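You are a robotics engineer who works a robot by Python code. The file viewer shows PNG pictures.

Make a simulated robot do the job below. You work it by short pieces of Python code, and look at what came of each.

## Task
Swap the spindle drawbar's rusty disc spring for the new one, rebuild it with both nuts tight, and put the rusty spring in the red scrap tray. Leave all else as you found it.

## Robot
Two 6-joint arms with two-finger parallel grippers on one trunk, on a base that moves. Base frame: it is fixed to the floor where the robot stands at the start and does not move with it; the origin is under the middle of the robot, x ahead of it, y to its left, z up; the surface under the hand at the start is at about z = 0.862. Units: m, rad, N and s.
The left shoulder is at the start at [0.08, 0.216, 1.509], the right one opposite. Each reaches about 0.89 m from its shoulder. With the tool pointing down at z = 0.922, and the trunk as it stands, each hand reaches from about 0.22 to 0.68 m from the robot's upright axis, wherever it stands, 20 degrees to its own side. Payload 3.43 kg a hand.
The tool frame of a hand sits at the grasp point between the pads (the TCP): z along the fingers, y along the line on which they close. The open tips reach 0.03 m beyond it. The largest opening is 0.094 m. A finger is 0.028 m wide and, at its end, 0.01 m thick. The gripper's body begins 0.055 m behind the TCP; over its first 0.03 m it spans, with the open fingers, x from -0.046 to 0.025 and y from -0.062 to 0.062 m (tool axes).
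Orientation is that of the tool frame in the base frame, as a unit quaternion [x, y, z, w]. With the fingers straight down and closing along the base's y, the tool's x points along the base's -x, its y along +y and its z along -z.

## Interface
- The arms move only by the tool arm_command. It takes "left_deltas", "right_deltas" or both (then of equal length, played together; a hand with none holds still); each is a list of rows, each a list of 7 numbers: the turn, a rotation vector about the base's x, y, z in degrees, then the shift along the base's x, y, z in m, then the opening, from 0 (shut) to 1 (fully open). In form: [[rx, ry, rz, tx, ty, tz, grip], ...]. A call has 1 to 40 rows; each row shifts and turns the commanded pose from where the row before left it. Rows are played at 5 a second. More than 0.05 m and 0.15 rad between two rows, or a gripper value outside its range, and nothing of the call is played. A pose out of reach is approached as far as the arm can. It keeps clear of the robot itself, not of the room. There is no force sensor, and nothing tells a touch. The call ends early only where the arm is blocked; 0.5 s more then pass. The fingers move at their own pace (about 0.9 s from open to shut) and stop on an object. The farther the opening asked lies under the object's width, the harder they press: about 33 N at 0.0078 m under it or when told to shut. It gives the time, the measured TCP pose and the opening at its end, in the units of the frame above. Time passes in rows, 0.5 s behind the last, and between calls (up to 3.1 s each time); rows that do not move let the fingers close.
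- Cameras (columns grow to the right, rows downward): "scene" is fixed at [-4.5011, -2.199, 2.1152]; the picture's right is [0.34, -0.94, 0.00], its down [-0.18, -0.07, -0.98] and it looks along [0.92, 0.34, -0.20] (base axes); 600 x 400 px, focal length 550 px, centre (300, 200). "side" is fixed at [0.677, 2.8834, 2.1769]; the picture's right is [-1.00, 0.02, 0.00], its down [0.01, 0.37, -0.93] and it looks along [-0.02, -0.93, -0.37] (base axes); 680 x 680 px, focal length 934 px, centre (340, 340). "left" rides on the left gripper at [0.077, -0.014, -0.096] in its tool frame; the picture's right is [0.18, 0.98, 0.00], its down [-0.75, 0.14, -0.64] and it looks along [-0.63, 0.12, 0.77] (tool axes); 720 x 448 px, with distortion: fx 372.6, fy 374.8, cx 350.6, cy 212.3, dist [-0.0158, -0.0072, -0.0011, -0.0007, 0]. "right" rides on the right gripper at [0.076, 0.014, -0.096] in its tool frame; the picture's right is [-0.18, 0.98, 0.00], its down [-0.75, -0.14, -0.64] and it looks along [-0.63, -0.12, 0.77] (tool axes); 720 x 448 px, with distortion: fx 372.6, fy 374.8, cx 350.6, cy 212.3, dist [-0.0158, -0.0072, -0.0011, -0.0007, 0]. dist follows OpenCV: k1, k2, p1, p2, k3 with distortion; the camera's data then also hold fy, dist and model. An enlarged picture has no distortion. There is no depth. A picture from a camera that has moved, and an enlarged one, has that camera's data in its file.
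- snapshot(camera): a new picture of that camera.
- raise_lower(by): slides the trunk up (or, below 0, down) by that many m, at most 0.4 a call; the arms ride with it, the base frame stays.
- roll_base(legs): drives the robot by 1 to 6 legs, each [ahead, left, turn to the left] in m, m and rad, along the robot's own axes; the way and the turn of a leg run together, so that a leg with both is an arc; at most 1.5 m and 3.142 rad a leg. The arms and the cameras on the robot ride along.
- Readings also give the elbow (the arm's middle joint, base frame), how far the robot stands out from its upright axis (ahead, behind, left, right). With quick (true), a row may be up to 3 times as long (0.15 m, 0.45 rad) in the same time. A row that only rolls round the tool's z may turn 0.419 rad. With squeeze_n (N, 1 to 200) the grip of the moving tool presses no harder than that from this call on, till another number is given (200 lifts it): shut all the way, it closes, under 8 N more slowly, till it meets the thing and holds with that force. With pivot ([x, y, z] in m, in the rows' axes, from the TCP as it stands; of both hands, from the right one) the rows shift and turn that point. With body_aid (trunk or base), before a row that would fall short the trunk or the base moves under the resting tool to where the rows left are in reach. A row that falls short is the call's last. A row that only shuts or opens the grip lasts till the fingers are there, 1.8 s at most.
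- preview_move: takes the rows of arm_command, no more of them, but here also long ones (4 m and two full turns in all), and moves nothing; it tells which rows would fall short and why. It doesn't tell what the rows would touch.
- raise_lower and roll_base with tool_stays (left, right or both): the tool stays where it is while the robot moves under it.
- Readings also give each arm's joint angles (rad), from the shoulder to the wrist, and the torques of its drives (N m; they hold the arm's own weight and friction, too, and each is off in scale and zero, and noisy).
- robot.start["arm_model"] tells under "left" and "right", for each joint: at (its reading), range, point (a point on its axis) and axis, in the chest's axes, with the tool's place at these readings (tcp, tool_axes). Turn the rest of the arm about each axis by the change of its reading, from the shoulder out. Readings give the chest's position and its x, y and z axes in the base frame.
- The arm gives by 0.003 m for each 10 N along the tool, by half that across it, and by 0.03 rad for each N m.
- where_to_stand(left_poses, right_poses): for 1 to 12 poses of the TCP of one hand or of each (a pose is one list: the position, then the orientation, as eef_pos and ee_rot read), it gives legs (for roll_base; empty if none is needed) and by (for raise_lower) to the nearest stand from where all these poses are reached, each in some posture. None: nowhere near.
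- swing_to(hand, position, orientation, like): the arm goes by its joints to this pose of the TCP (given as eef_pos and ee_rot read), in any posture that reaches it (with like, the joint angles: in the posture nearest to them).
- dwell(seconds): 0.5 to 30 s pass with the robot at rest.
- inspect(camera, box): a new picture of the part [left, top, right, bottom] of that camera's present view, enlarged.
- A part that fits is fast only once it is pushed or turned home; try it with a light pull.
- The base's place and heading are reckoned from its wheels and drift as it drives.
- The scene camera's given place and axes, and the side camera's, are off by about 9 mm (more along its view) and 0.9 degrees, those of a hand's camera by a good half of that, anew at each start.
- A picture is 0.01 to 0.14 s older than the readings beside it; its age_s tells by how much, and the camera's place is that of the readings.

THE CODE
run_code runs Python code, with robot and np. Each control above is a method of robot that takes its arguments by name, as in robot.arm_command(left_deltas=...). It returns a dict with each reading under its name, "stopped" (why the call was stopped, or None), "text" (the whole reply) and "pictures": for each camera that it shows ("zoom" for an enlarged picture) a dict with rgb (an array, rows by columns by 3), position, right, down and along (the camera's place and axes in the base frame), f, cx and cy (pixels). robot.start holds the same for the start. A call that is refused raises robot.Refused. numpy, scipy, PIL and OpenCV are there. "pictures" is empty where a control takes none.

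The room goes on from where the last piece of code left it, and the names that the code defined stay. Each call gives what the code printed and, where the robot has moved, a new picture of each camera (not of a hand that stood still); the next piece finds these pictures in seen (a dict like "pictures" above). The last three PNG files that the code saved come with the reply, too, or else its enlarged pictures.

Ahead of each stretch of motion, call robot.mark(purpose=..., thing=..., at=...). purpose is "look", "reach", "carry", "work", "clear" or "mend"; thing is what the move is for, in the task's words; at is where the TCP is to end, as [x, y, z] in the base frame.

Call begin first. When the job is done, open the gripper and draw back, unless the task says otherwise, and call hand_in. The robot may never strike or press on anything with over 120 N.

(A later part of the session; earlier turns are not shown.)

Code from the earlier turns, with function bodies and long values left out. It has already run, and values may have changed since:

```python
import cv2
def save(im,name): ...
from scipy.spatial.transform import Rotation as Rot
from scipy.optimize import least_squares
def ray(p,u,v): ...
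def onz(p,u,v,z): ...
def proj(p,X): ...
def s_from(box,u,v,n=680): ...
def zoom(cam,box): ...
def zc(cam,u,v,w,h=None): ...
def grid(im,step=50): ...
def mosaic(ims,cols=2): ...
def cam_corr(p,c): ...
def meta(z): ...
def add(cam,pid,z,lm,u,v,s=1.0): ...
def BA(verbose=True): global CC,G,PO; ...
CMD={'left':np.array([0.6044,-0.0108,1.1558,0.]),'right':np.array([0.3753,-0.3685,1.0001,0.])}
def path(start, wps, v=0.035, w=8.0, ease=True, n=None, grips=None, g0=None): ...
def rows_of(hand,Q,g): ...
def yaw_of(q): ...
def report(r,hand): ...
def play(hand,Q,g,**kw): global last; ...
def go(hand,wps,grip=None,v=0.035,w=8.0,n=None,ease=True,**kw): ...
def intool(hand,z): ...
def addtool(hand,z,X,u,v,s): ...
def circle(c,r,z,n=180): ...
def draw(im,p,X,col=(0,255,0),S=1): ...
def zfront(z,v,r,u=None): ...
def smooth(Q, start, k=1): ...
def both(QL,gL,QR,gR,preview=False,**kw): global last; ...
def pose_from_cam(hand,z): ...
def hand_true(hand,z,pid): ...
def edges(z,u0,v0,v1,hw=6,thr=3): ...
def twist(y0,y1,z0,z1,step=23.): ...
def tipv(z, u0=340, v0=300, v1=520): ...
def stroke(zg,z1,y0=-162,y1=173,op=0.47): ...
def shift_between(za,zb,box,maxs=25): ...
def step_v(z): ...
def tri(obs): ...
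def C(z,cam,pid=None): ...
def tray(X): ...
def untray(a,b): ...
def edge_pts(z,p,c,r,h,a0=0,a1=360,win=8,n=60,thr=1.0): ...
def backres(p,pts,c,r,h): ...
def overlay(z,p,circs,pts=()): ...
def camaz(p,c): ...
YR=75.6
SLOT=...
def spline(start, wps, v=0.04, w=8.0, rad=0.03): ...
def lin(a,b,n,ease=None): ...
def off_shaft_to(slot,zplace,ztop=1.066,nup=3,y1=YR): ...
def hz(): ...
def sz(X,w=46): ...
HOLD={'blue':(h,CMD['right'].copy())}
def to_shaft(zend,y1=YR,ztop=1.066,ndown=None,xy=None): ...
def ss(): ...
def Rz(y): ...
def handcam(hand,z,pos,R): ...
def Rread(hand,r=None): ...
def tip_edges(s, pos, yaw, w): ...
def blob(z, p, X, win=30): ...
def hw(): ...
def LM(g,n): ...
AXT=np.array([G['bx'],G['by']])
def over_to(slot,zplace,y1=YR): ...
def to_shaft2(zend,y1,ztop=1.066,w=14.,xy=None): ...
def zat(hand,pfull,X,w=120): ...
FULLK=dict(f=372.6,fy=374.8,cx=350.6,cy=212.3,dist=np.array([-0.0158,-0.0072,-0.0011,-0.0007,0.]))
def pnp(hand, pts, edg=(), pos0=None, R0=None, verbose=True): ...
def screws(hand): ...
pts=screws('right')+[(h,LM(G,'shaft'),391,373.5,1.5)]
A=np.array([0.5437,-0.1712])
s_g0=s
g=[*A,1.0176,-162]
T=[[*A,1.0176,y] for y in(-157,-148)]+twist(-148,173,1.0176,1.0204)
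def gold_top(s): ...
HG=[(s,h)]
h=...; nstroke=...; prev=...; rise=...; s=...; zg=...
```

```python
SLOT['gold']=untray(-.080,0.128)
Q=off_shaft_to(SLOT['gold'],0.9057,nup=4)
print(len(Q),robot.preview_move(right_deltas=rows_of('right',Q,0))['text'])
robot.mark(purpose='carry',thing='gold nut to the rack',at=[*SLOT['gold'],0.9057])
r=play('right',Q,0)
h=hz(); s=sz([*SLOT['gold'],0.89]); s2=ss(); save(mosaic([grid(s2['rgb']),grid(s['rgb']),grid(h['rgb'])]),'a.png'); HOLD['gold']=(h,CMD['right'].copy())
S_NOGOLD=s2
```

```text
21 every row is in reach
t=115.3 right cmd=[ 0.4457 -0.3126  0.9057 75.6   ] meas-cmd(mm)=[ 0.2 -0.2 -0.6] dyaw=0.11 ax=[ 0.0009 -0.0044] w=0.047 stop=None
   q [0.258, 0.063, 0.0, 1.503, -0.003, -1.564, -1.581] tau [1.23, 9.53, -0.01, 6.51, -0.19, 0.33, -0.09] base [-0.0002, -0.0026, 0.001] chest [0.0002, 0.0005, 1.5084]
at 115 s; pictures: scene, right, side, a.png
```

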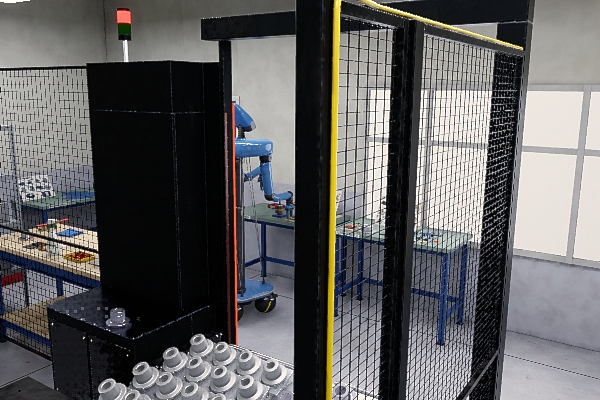

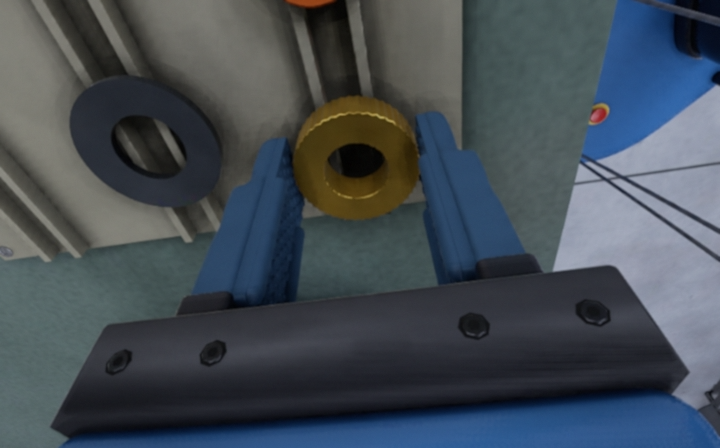

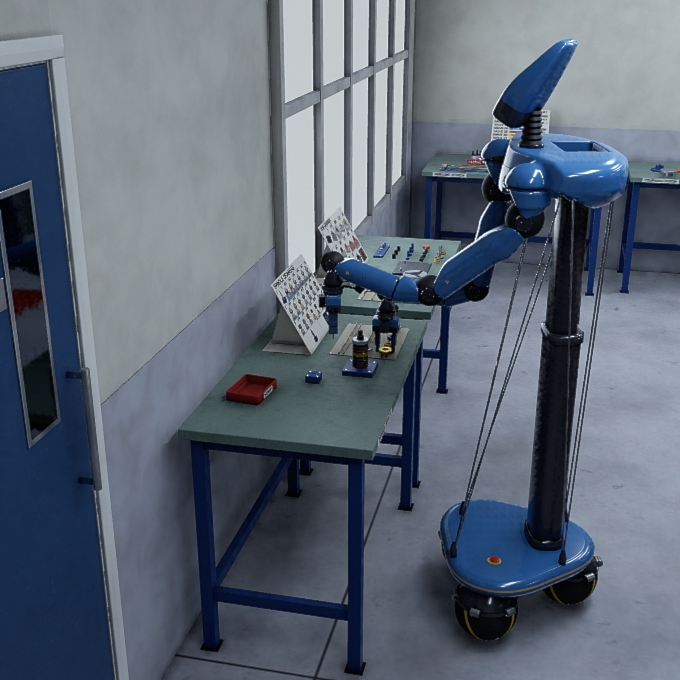

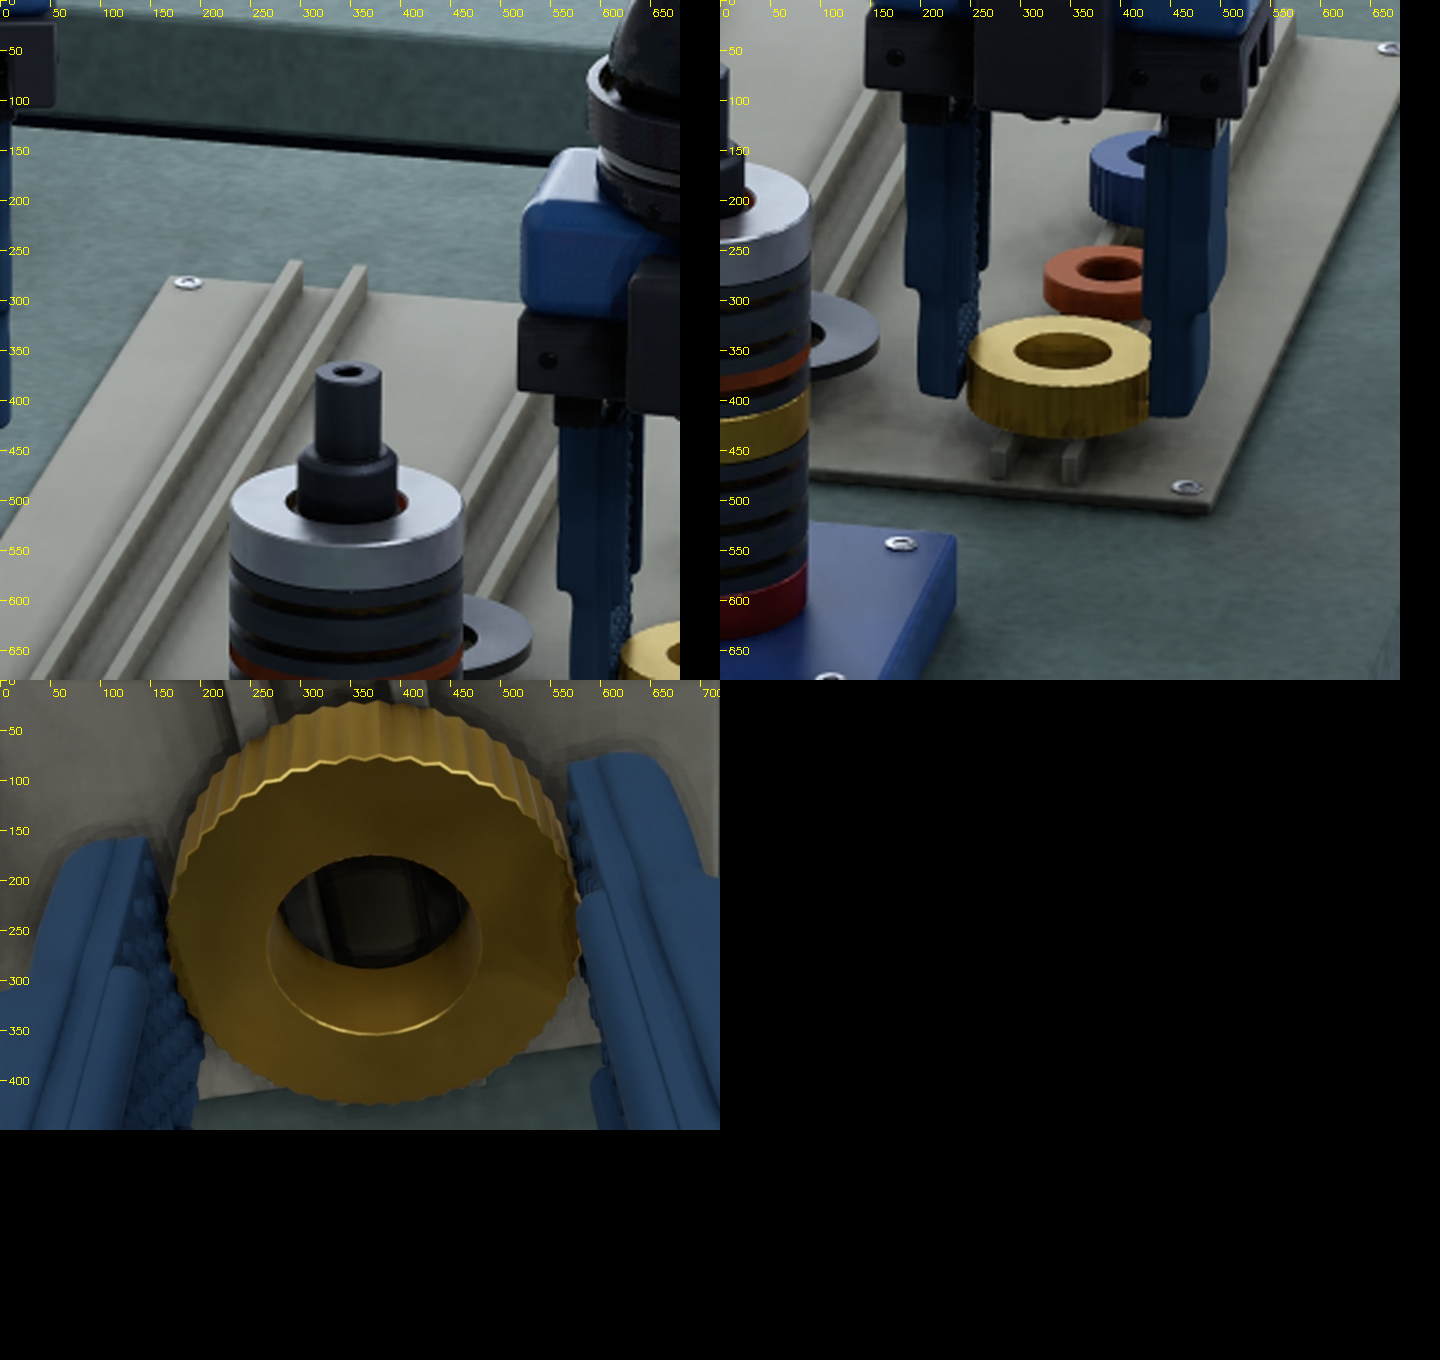

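```python
A=np.array([0.5441,-0.1705])
Q=np.vstack([CMD['right'],to_shaft(0.9830,ndown=6)]); g=np.r_[0.6,0.6,0.6,np.linspace(0.6,0.73,4),[0.73]*(len(Q)-7)]
print(len(Q),robot.preview_move(right_deltas=rows_of('right',Q,g))['text'])
robot.mark(purpose='reach',thing='pressure ring and upper disc springs',at=[*A,0.981])
r=play('right',Q,g)
def sm(): return zc('side',360,343,46)
def hbig(): return zoom('right',[202,80,512,273])
pts=screws('right')
h=hbig(); s=sm(); hb=zat('right',handcam('right',dict(FULLK),r['right_eef_pos'],Rread('right')),LM(G,'shaft'))
save(mosaic([grid(h['rgb']),grid(hb['rgb']),grid(s['rgb'])]),'a.png')
```

```text
16 every row is in reach
t=119.7 right cmd=[ 0.5441 -0.1705  0.983  75.6   ] meas-cmd(mm)=[-0.1 -0.4 -0.5] dyaw=0.34 ax=[0.0003 0.0028] w=0.0684 stop=None
   q [-0.094, 0.311, 0.0, 1.417, 0.003, -1.728, -1.227] tau [0.62, 13.71, -0.01, 7.7, -0.08, -0.12, -0.03] base [-0.0002, -0.0026, 0.001] chest [0.0006, 0.0004, 1.5083]
b+- 1.12; b-+ 1.15; b++ 1.32;
at 120 s; pictures: scene, right, side, a.png
```

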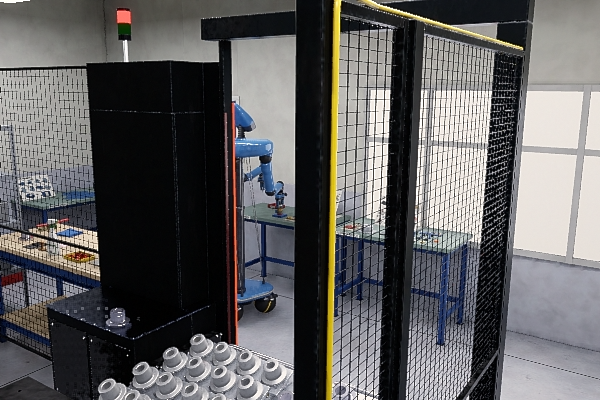

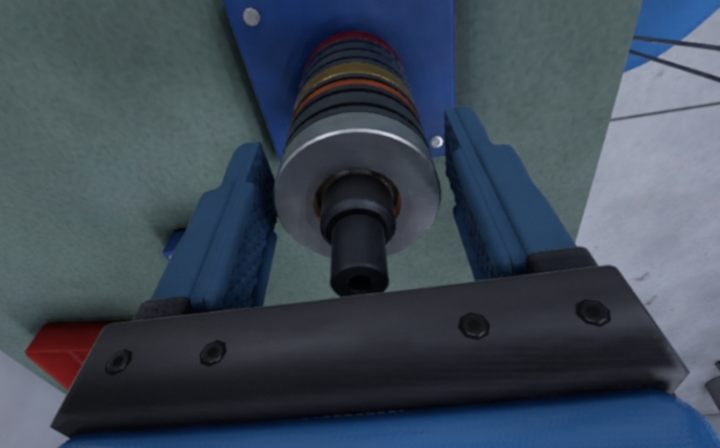

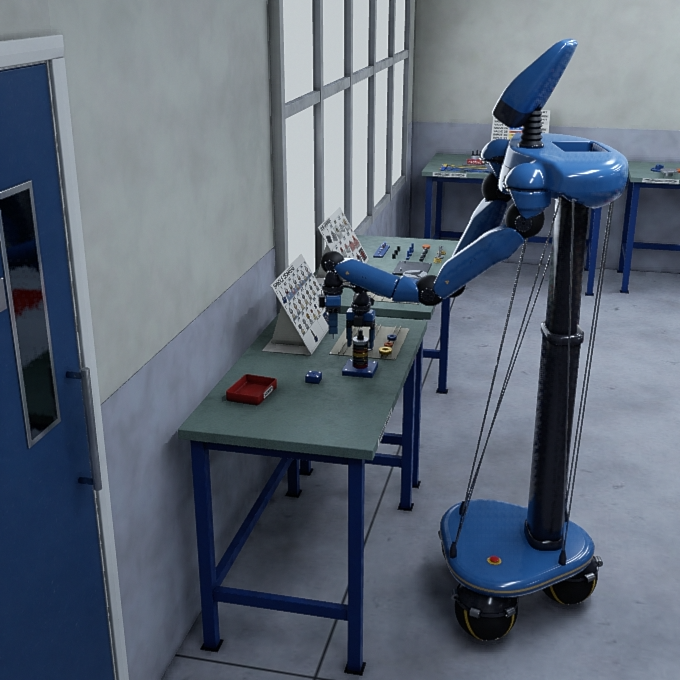

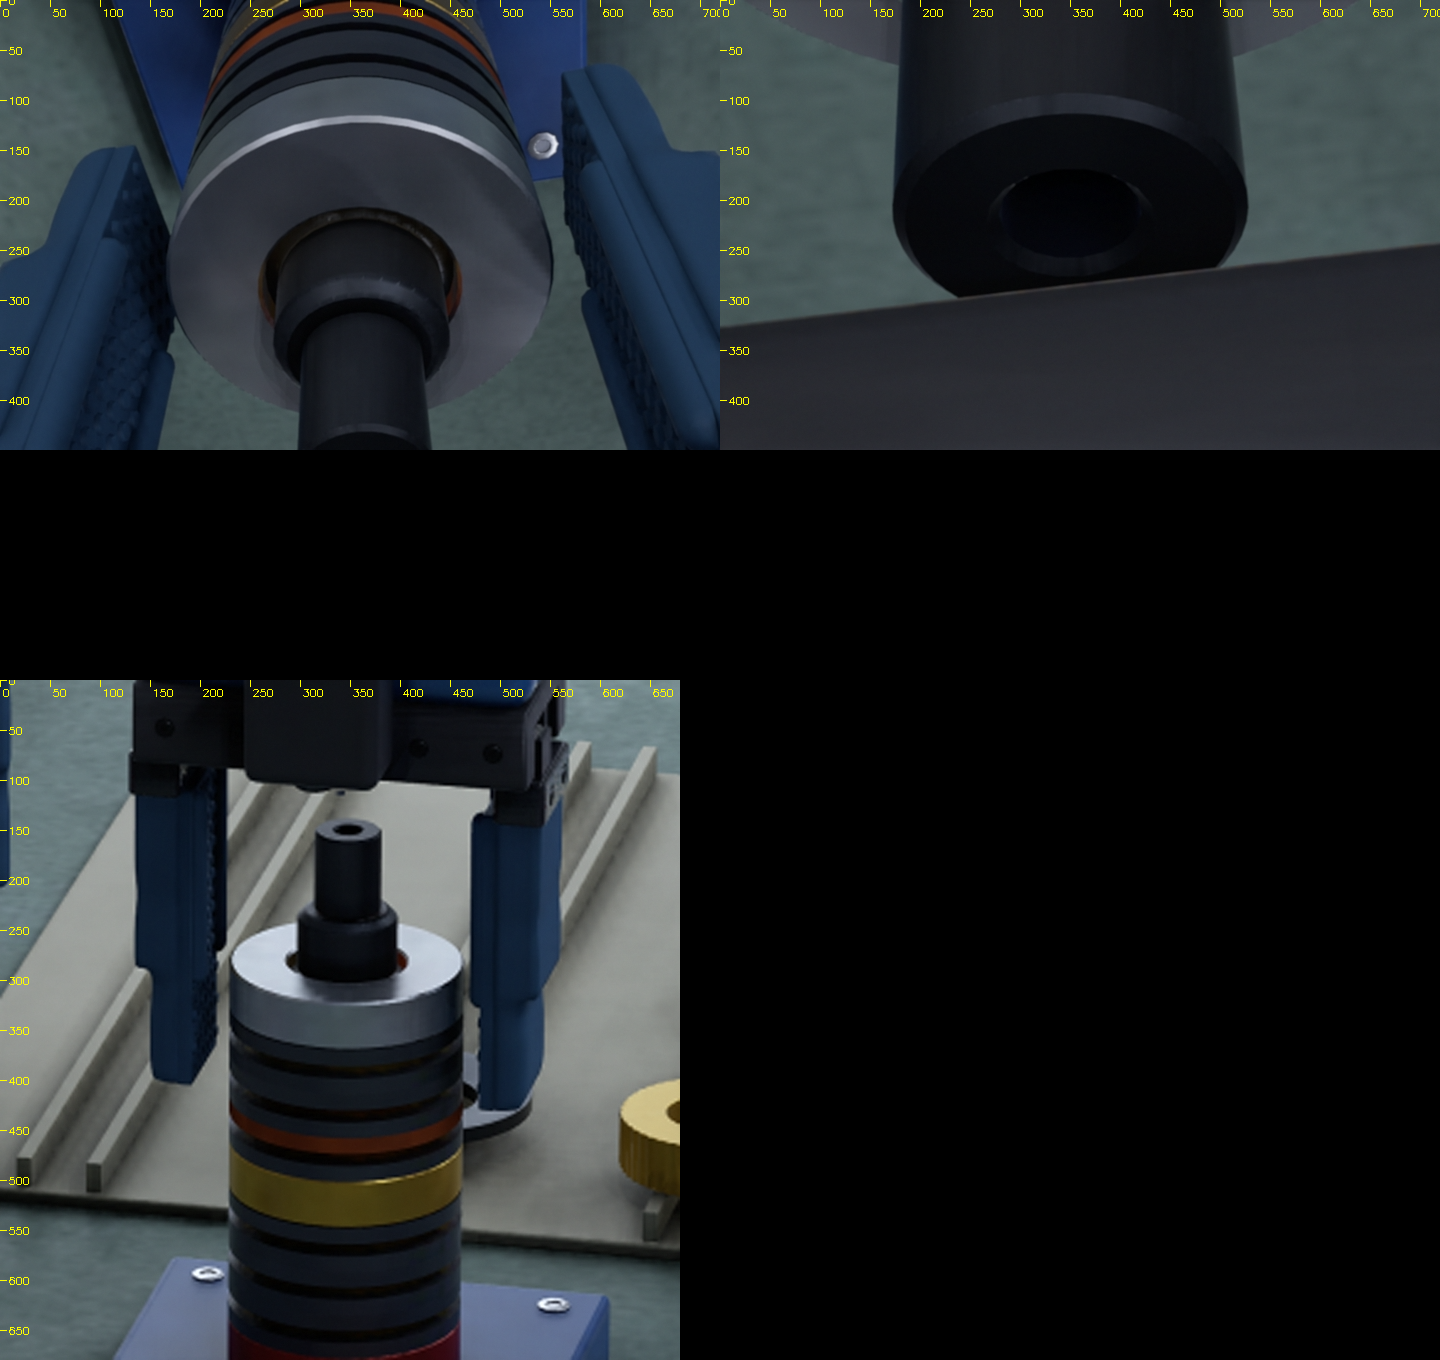

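```python
pts2=pts+[(hb,LM(G,'shaft'),351,221,2.5)]
P,Rr=pnp('right',pts2)
print('tip z side',tip_edges(s,P,75.9,0.0684), 'tip by pnp',P[2]-0.03)
u0=int(proj(C(s,'side'),[*AXT,0.95])[0,0]); 
print([(v,round(zfront(s,v+.5,.028),4)) for v,_ in edges(s,u0,350,560,thr=3)])
# rims in the hand camera
p=handcam('right',h,P,Rr); im=h['rgb'].copy()
for zz in(0.9491,0.9452,0.9715): draw(im,p,circle(AXT,.028,zz,300))
for sg in(-1,1): draw(im,p,np.array([P+Rr@[x,sg*.0352,-.03] for x in np.linspace(-.014,.014,40)]),(255,0,0))
im2=s['rgb'].copy(); ps=C(s,'side')
for zz in(0.9491,0.9452): draw(im2,ps,circle(AXT,.028,zz,200))
for sg in(-1,1):
    draw(im2,ps,np.array([P+Rr@[x,sg*.0342,-.03] for x in np.linspace(-.014,.014,20)]+[P+Rr@[.014,sg*y,-.03] for y in np.linspace(.0342,.0442,20)]),(255,0,0))
save(cv2.resize(im2[300:560,120:580],None,fx=3,fy=3,interpolation=cv2.INTER_CUBIC),'a.png'); save(cv2.resize(im,None,fx=2,fy=2),'b.png')
```

```text
pose [ 0.5435 -0.1714  0.9832] off axis mm [-0.21 -0.28] true-cmd [-0.65 -0.93  0.25] sd [0.12 0.2  0.23] tilt [0.0011 0.0025] cost 1.75
tip z side [0.9537 0.9537] tip by pnp 0.9532481299569042
[(368.3, np.float64(0.9722)), (372.2, np.float64(0.9712)), (386.2, np.float64(0.9677)), (391.0, np.float64(0.9664)), (398.5, np.float64(0.9645)), (429.9, np.float64(0.9565)), (442.6, np.float64(0.9533)), (457.8, np.float64(0.9494)), (473.1, np.float64(0.9455)), (485.6, np.float64(0.9423)), (502.0, np.float64(0.9381)), (546.3, np.float64(0.9268)), (549.1, np.float64(0.9261))]
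at 120 s; pictures: a.png, b.png
```

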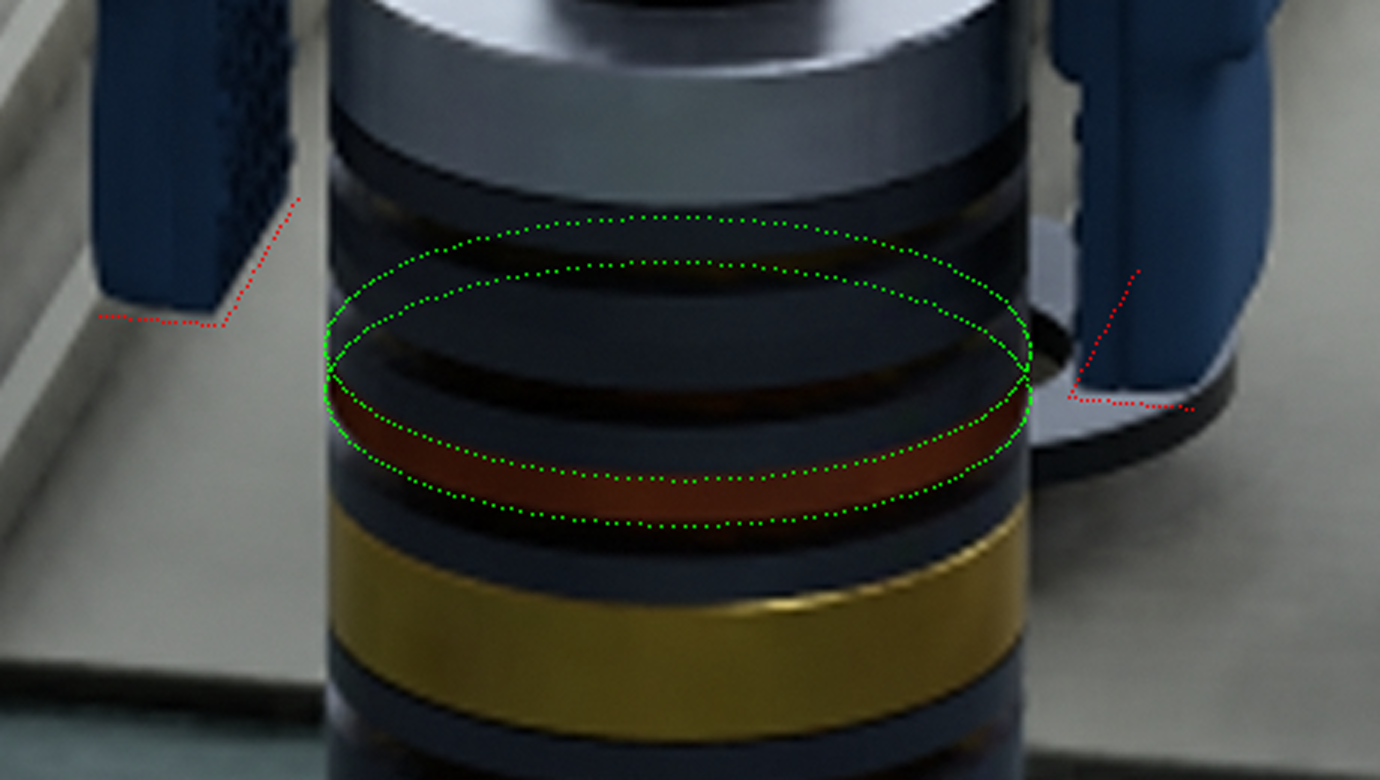

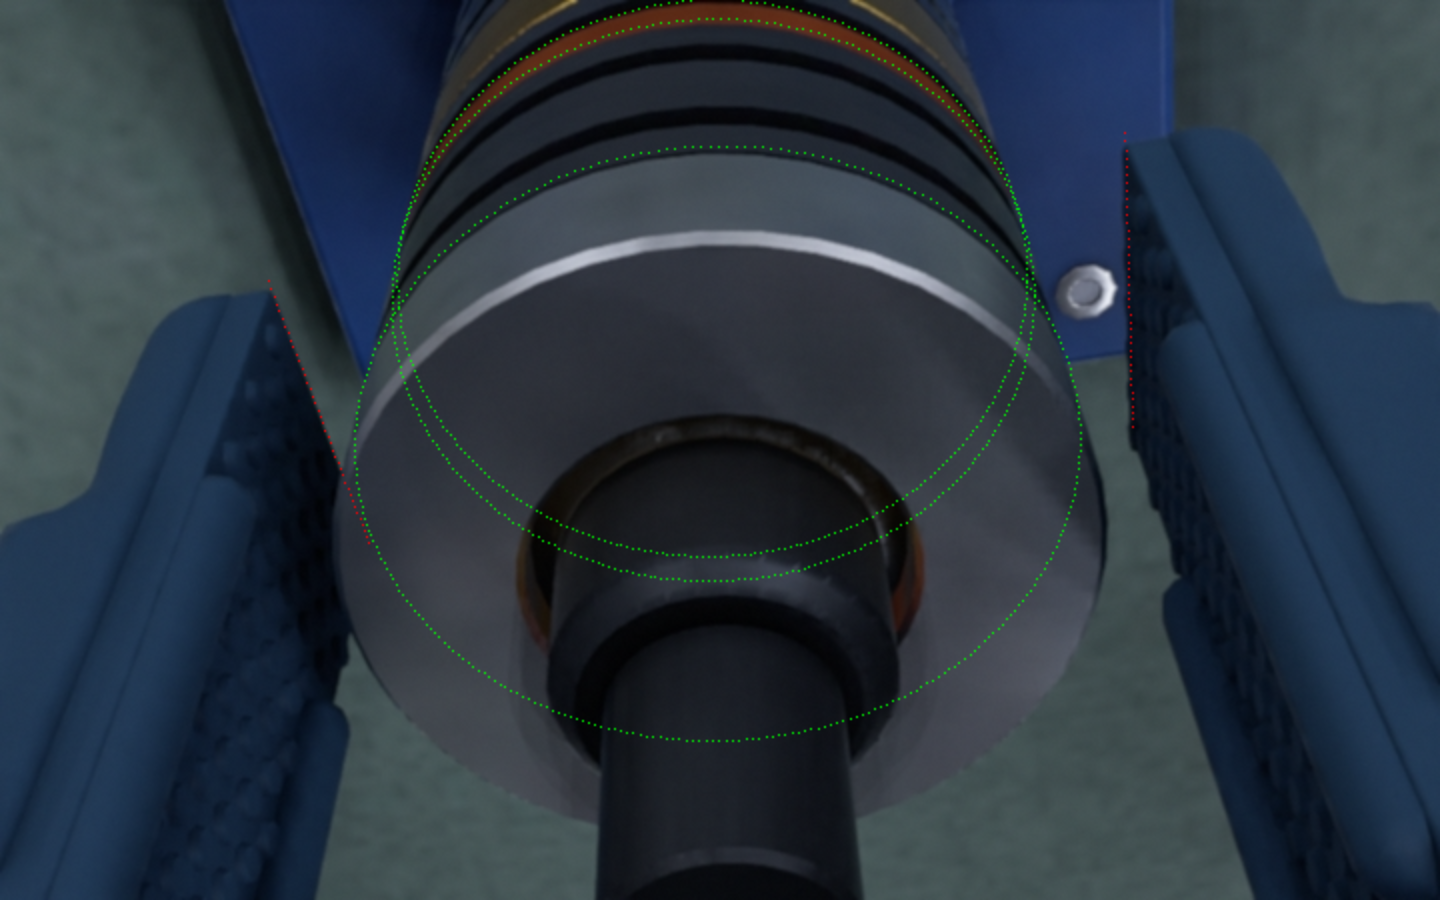

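```python
r=play('right',[[0.5442,-0.1703,0.9800,YR]],0.73)
s1=sm(); d=shift_between(s,s1,(140,300,200,420)); print('moved',d, 'tips',tip_edges(s1,P+[0,0,d[0]*1e-3],75.9,0.0684))
```

```text
t=120.2 right cmd=[ 0.5442 -0.1703  0.98   75.6   ] meas-cmd(mm)=[0.1 0.3 0.2] dyaw=0.34 ax=[0.0003 0.0028] w=0.0684 stop=None
   q [-0.094, 0.312, 0.0, 1.407, 0.003, -1.717, -1.227] tau [0.59, 13.92, 0.04, 7.64, -0.08, -0.06, -0.04] base [-0.0002, -0.0026, 0.001] chest [0.0006, 0.0003, 1.5083]
moved (np.float64(-2.9982836993069064), np.float32(0.9659513)) tips [0.9506 0.9475]
at 120 s; pictures: scene, right, side, 169_zoom.png
```

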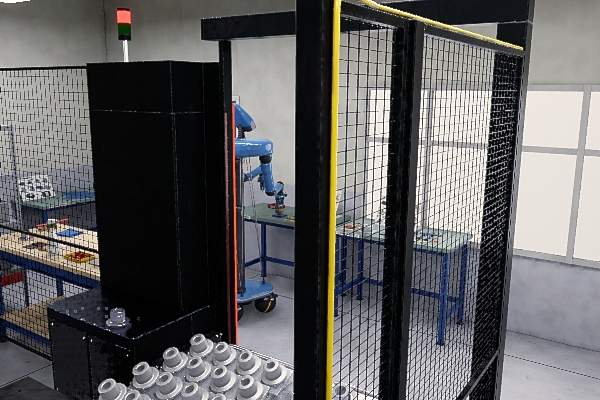

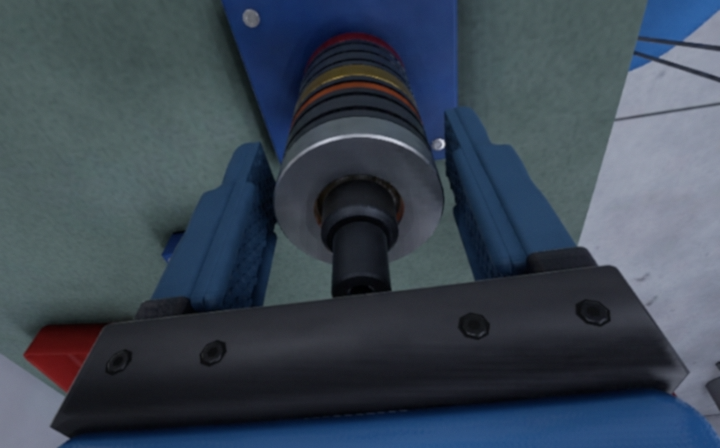

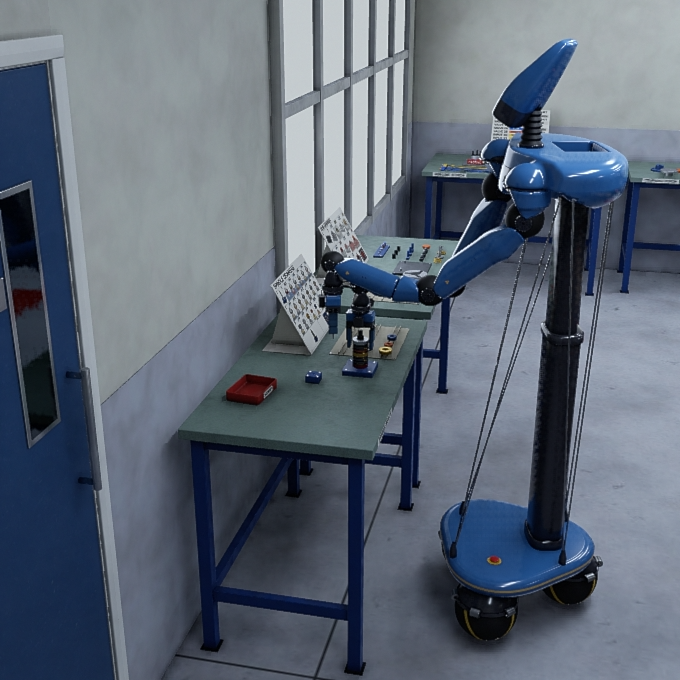

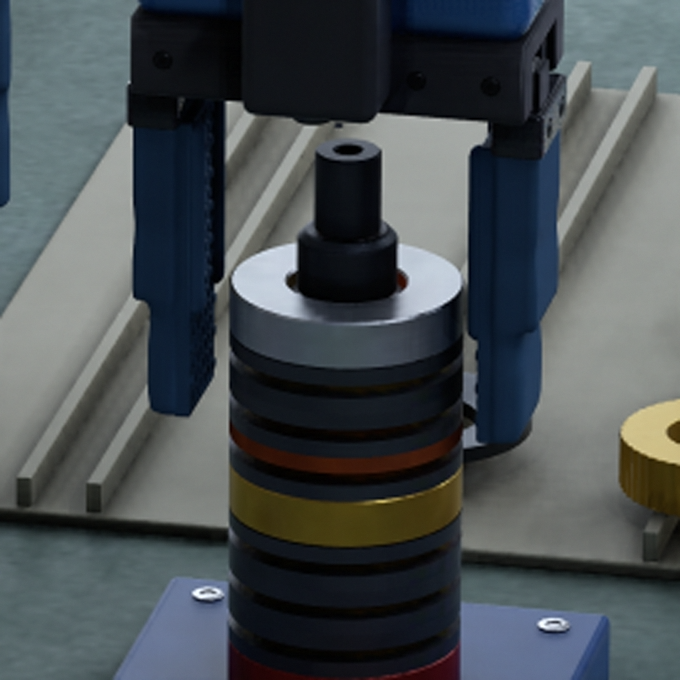

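```python
PK=CMD['right'].copy()
r=play('right',[PK],0)
sP0=sm(); hP0=hbig()
robot.mark(purpose='carry',thing='pressure ring and upper disc springs to the rack',at=[*SLOT['pack'],0.904])
r=play('right',lin(PK,PK+[0,0,0.014,0],3,[.6,1,1]),0)
s=sm(); h=hbig(); save(mosaic([grid(z['rgb']) for z in(hP0,h,sP0,s)]),'a.png')
```

```text
t=121.8 right cmd=[ 0.5442 -0.1703  0.98   75.6   ] meas-cmd(mm)=[-0.3  0.1 -0.7] dyaw=0.34 ax=[0.0003 0.0028] w=0.0555 stop=None
   q [-0.096, 0.314, 0.0, 1.403, 0.003, -1.719, -1.225] tau [0.67, 15.33, -0.11, 8.42, -0.18, 0.2, -0.03] base [-0.0002, -0.0026, 0.001] chest [0.0006, 0.0003, 1.5083]
t=122.8 right cmd=[ 0.5442 -0.1703  0.994  75.6   ] meas-cmd(mm)=[ 1.   0.9 -0.7] dyaw=0.18 ax=[-0.0053  0.0035] w=0.0555 stop=None
   q [-0.096, 0.316, 0.0, 1.443, 0.003, -1.761, -1.225] tau [0.82, 16.52, -0.09, 9.18, -0.11, 0.1, -0.02] base [-0.0002, -0.0026, 0.001] chest [0.001, -0.0002, 1.5074]
at 123 s; pictures: scene, right, side, a.png
```

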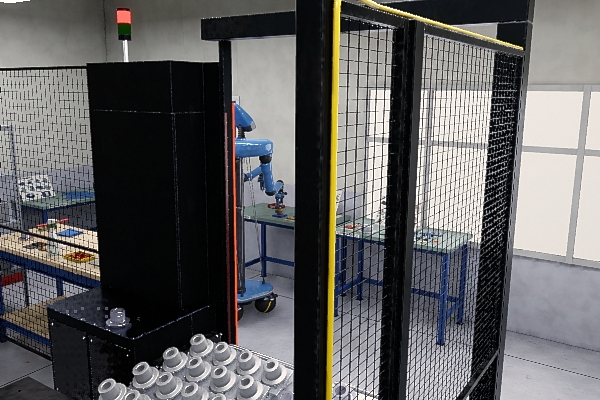

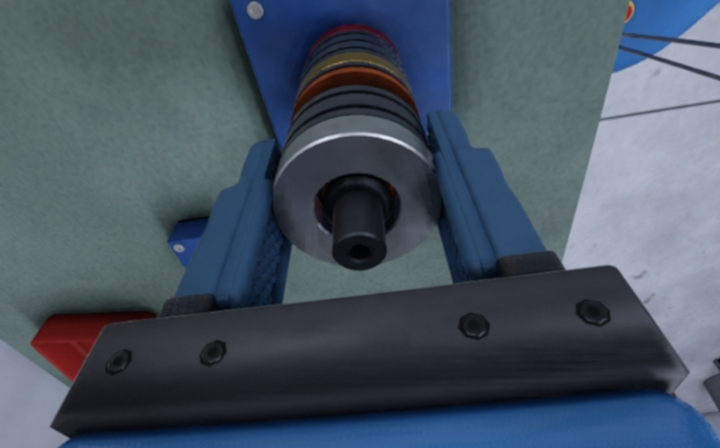

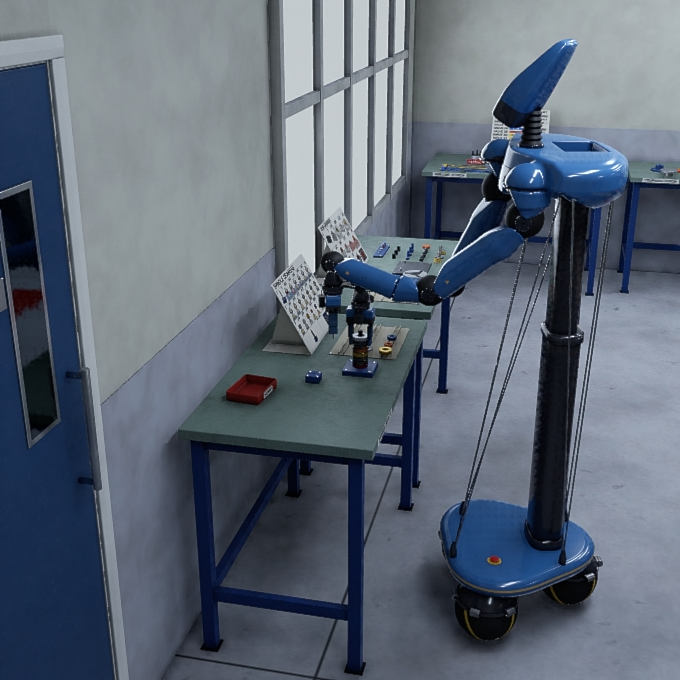

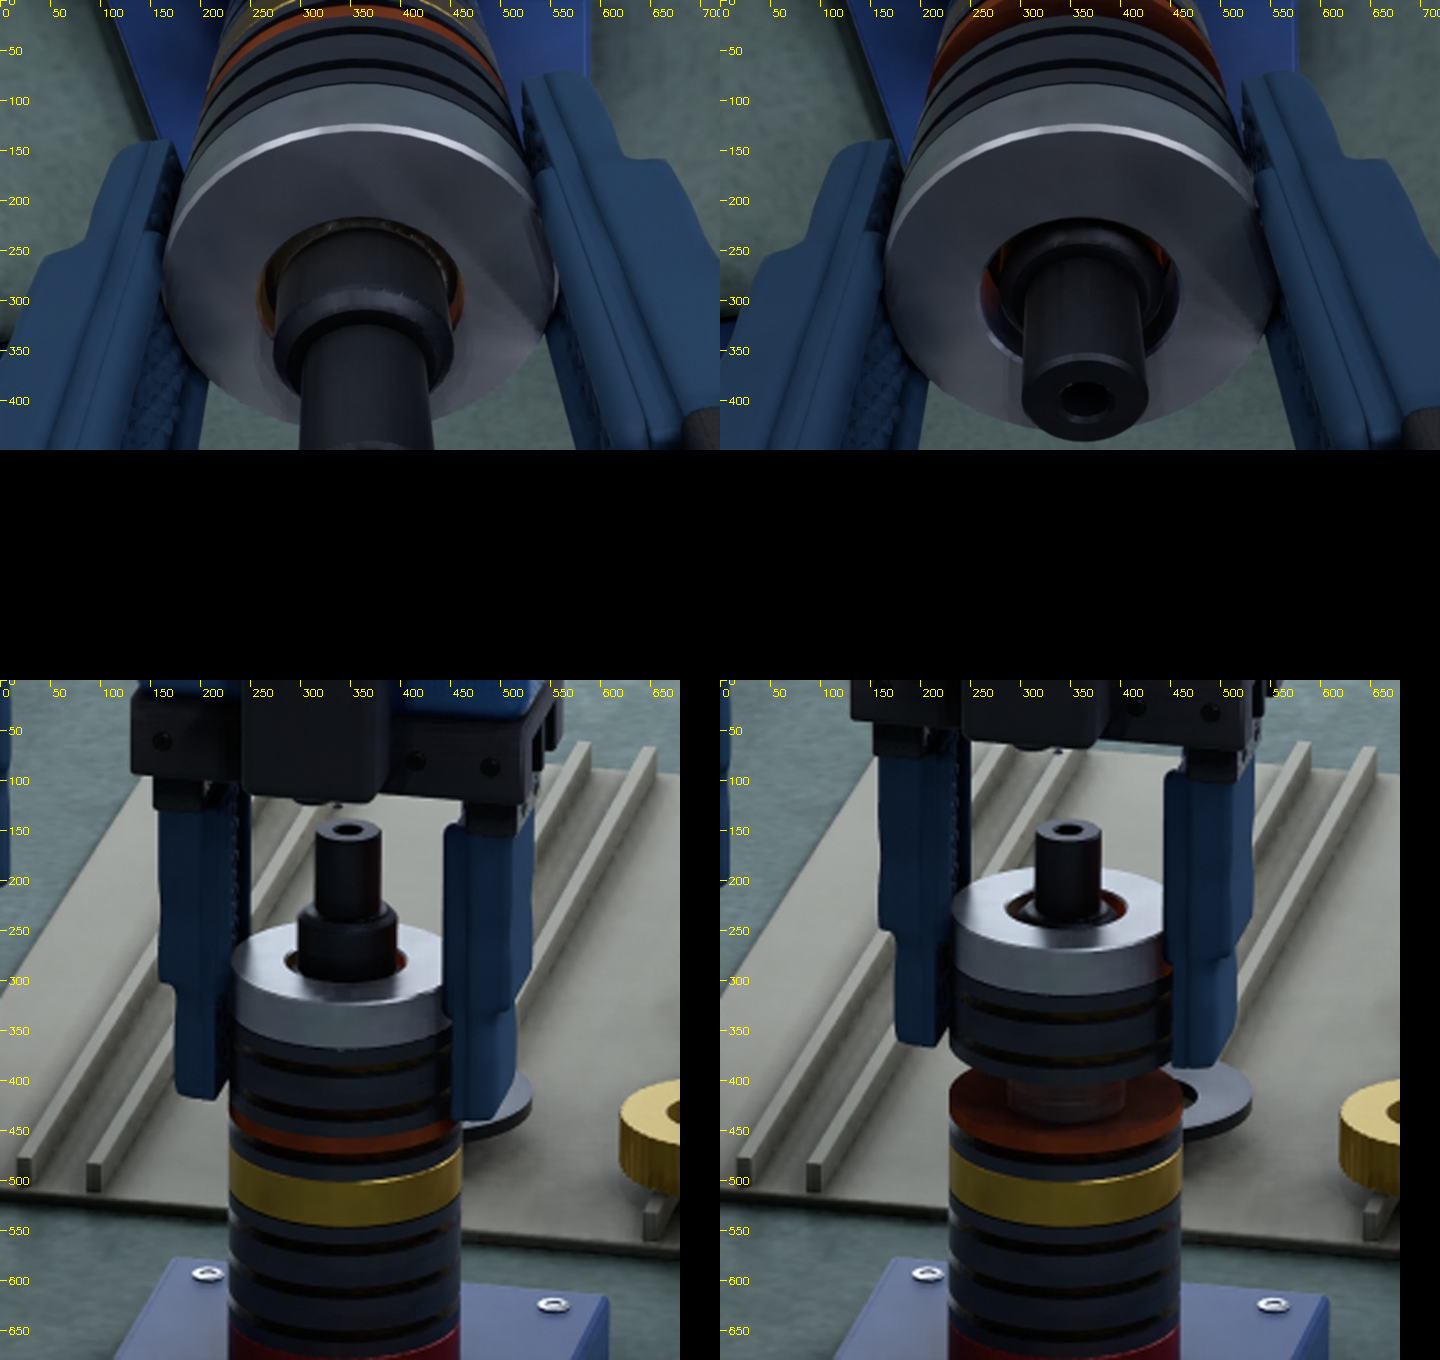

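```python
c=CMD['right'].copy(); top=np.r_[c[:2],1.060,YR]
r=play('right',lin(c,top,6,[.6,1,1,1,1,.6]),0)
HOLD['pack_up']=(hbig(),ss(),hw(),CMD['right'].copy(),last,screws('right'))
S_RUSTY=sm()
slot=SLOT['pack']; d=(slot-top[:2])/np.linalg.norm(slot-top[:2])
Q2=spline(top,[[*(top[:2]+0.10*d),1.058,YR],[*slot,0.975,YR],[*slot,0.911,YR]],rad=[.04,.04],v=0.03)
Q=np.vstack([Q2,lin(Q2[-1],[*slot,0.9030,YR],3,[2,1.3,.7])])
print(len(Q),robot.preview_move(right_deltas=rows_of('right',Q,0))['text'])
r=play('right',Q,0)
h=hbig(); s=sz([*slot,0.89]); HOLD['pack']=(h,CMD['right'].copy())
save(mosaic([grid(z['rgb']) for z in(HOLD['pack_up'][0],h,HOLD['pack_up'][1],s)]),'a.png'); save(grid(S_RUSTY['rgb']),'b.png')
```

```text
t=124.4 right cmd=[ 0.5442 -0.1703  1.06   75.6   ] meas-cmd(mm)=[ 1.8 -1.5  1.5] dyaw=0.18 ax=[-0.0053  0.0035] w=0.0555 stop=None
   q [-0.094, 0.353, 0.0, 1.606, 0.003, -1.958, -1.227] tau [0.6, 15.98, 0.03, 8.33, -0.09, 0.04, 0.0] base [-0.0002, -0.0026, 0.001] chest [0.0014, -0.0003, 1.5074]
b-+ 1.17; b++ 1.9; 18 every row is in reach
t=128.3 right cmd=[ 0.4827 -0.4903  0.903  75.6   ] meas-cmd(mm)=[1.  1.1 0.7] dyaw=0.18 ax=[-0.0053  0.0035] w=0.0555 stop=None
   q [0.599, 0.41, 0.0, 1.019, 0.002, -1.433, -1.922] tau [0.32, 17.04, 0.01, 8.62, -0.09, -0.03, -0.01] base [-0.0002, -0.0026, 0.001] chest [0.0013, 0.0006, 1.508]
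at 128 s; pictures: scene, right, side, a.png, b.png
```

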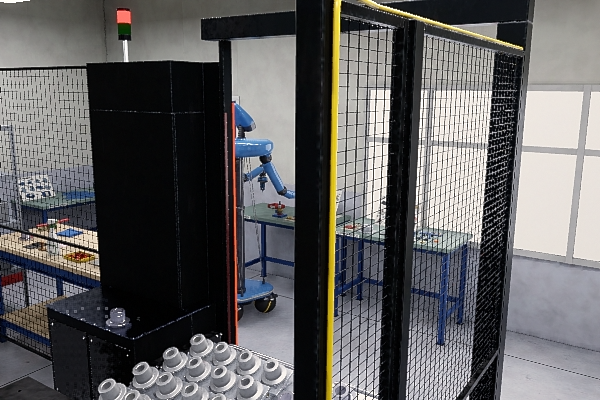

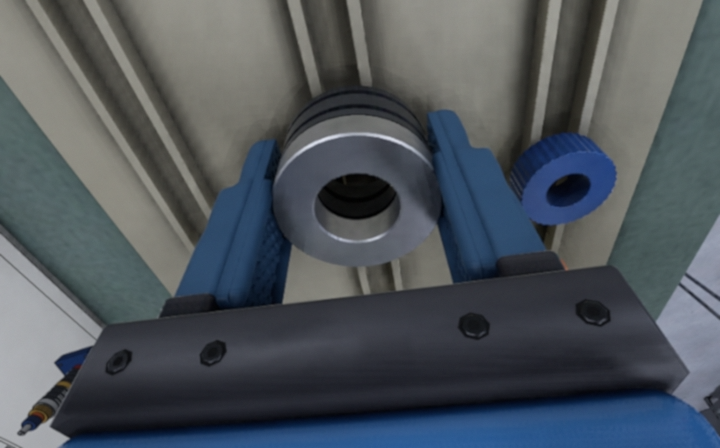

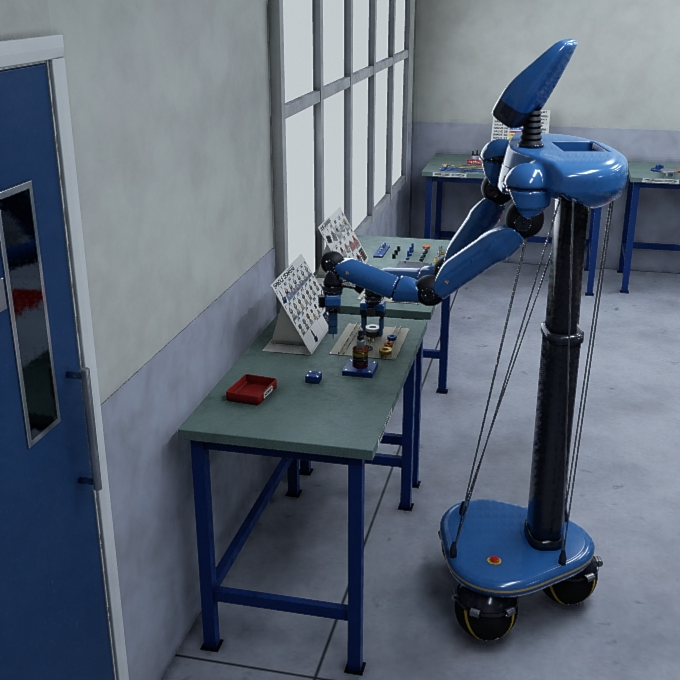

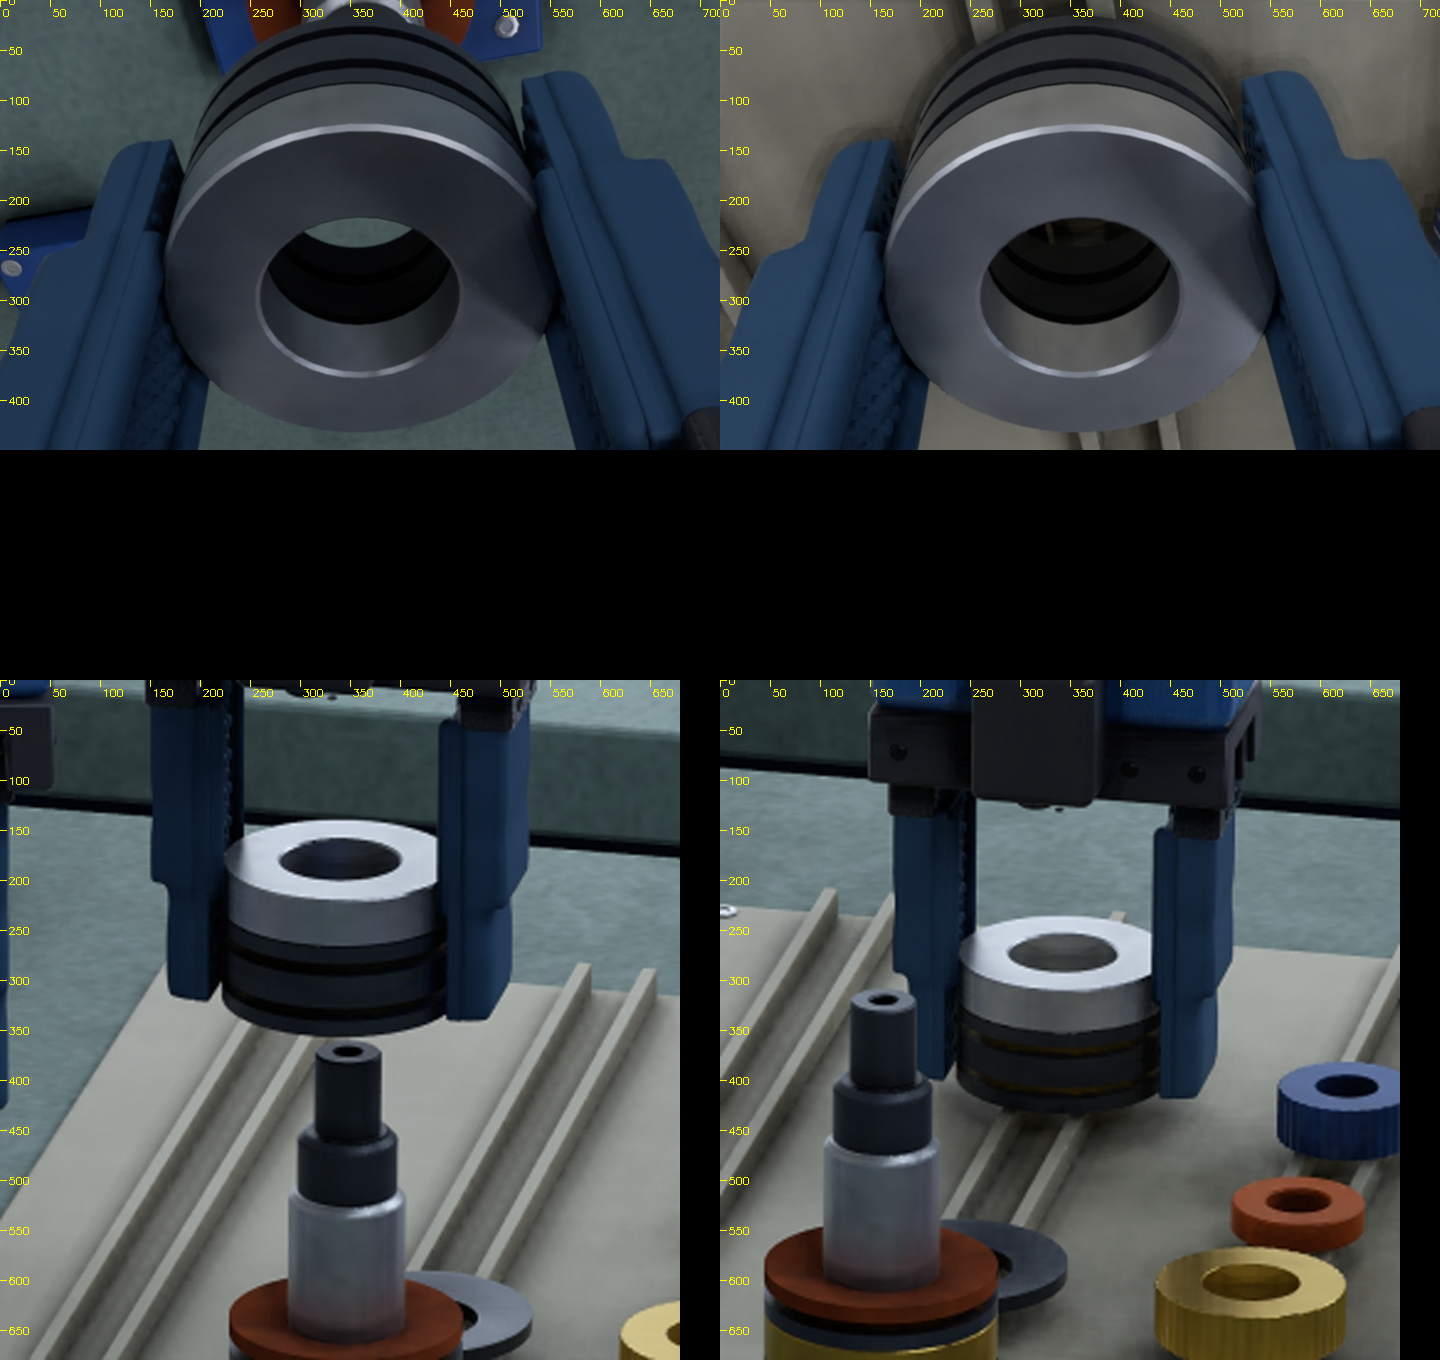

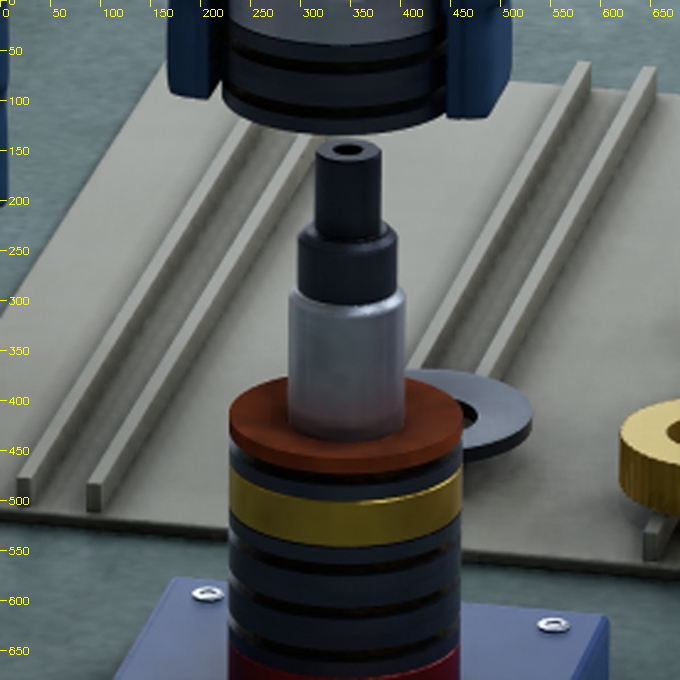

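```python
c=CMD['right'].copy(); c[2]=0.9015
r=play('right',[c],0)
s0=sz([*slot,0.89]); print('sank',shift_between(s,s0,(260,240,420,340)))
PKR=c.copy()
robot.mark(purpose='clear',thing='pressure ring and upper disc springs',at=[*slot,0.96])
r=play('right',[c],0.71)
h1=hbig(); s1=sz([*slot,0.89]); print('on release',shift_between(s0,s1,(260,240,420,340)))
save(mosaic([grid(z['rgb']) for z in(h,h1,s0,s1)]),'a.png'); HOLD['pack_free']=(h1,s1)
```

```text
t=128.7 right cmd=[ 0.4827 -0.4903  0.9015 75.6   ] meas-cmd(mm)=[1.3 0.4 0.8] dyaw=0.18 ax=[-0.0053  0.0035] w=0.0555 stop=None
   q [0.599, 0.414, 0.0, 1.011, 0.003, -1.428, -1.922] tau [0.65, 16.86, -0.03, 8.4, -0.04, -0.03, -0.03] base [-0.0002, -0.0026, 0.001] chest [0.001, 0.0007, 1.508]
sank (np.float64(-0.890835815546464), np.float32(0.99055064))
t=129.4 right cmd=[ 0.4827 -0.4903  0.9015 75.6   ] meas-cmd(mm)=[ 0.3 -0.4  0.8] dyaw=0.11 ax=[-0.0053  0.0035] w=0.0668 stop=None
   q [0.6, 0.415, 0.0, 1.007, 0.003, -1.426, -1.923] tau [0.47, 15.1, 0.04, 6.83, -0.13, -0.11, 0.01] base [-0.0002, -0.0026, 0.001] chest [0.0, -0.0007, 1.5085]
on release (np.float64(-0.06288153936668318), np.float32(0.9953528))
at 129 s; pictures: scene, right, side, a.png
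```

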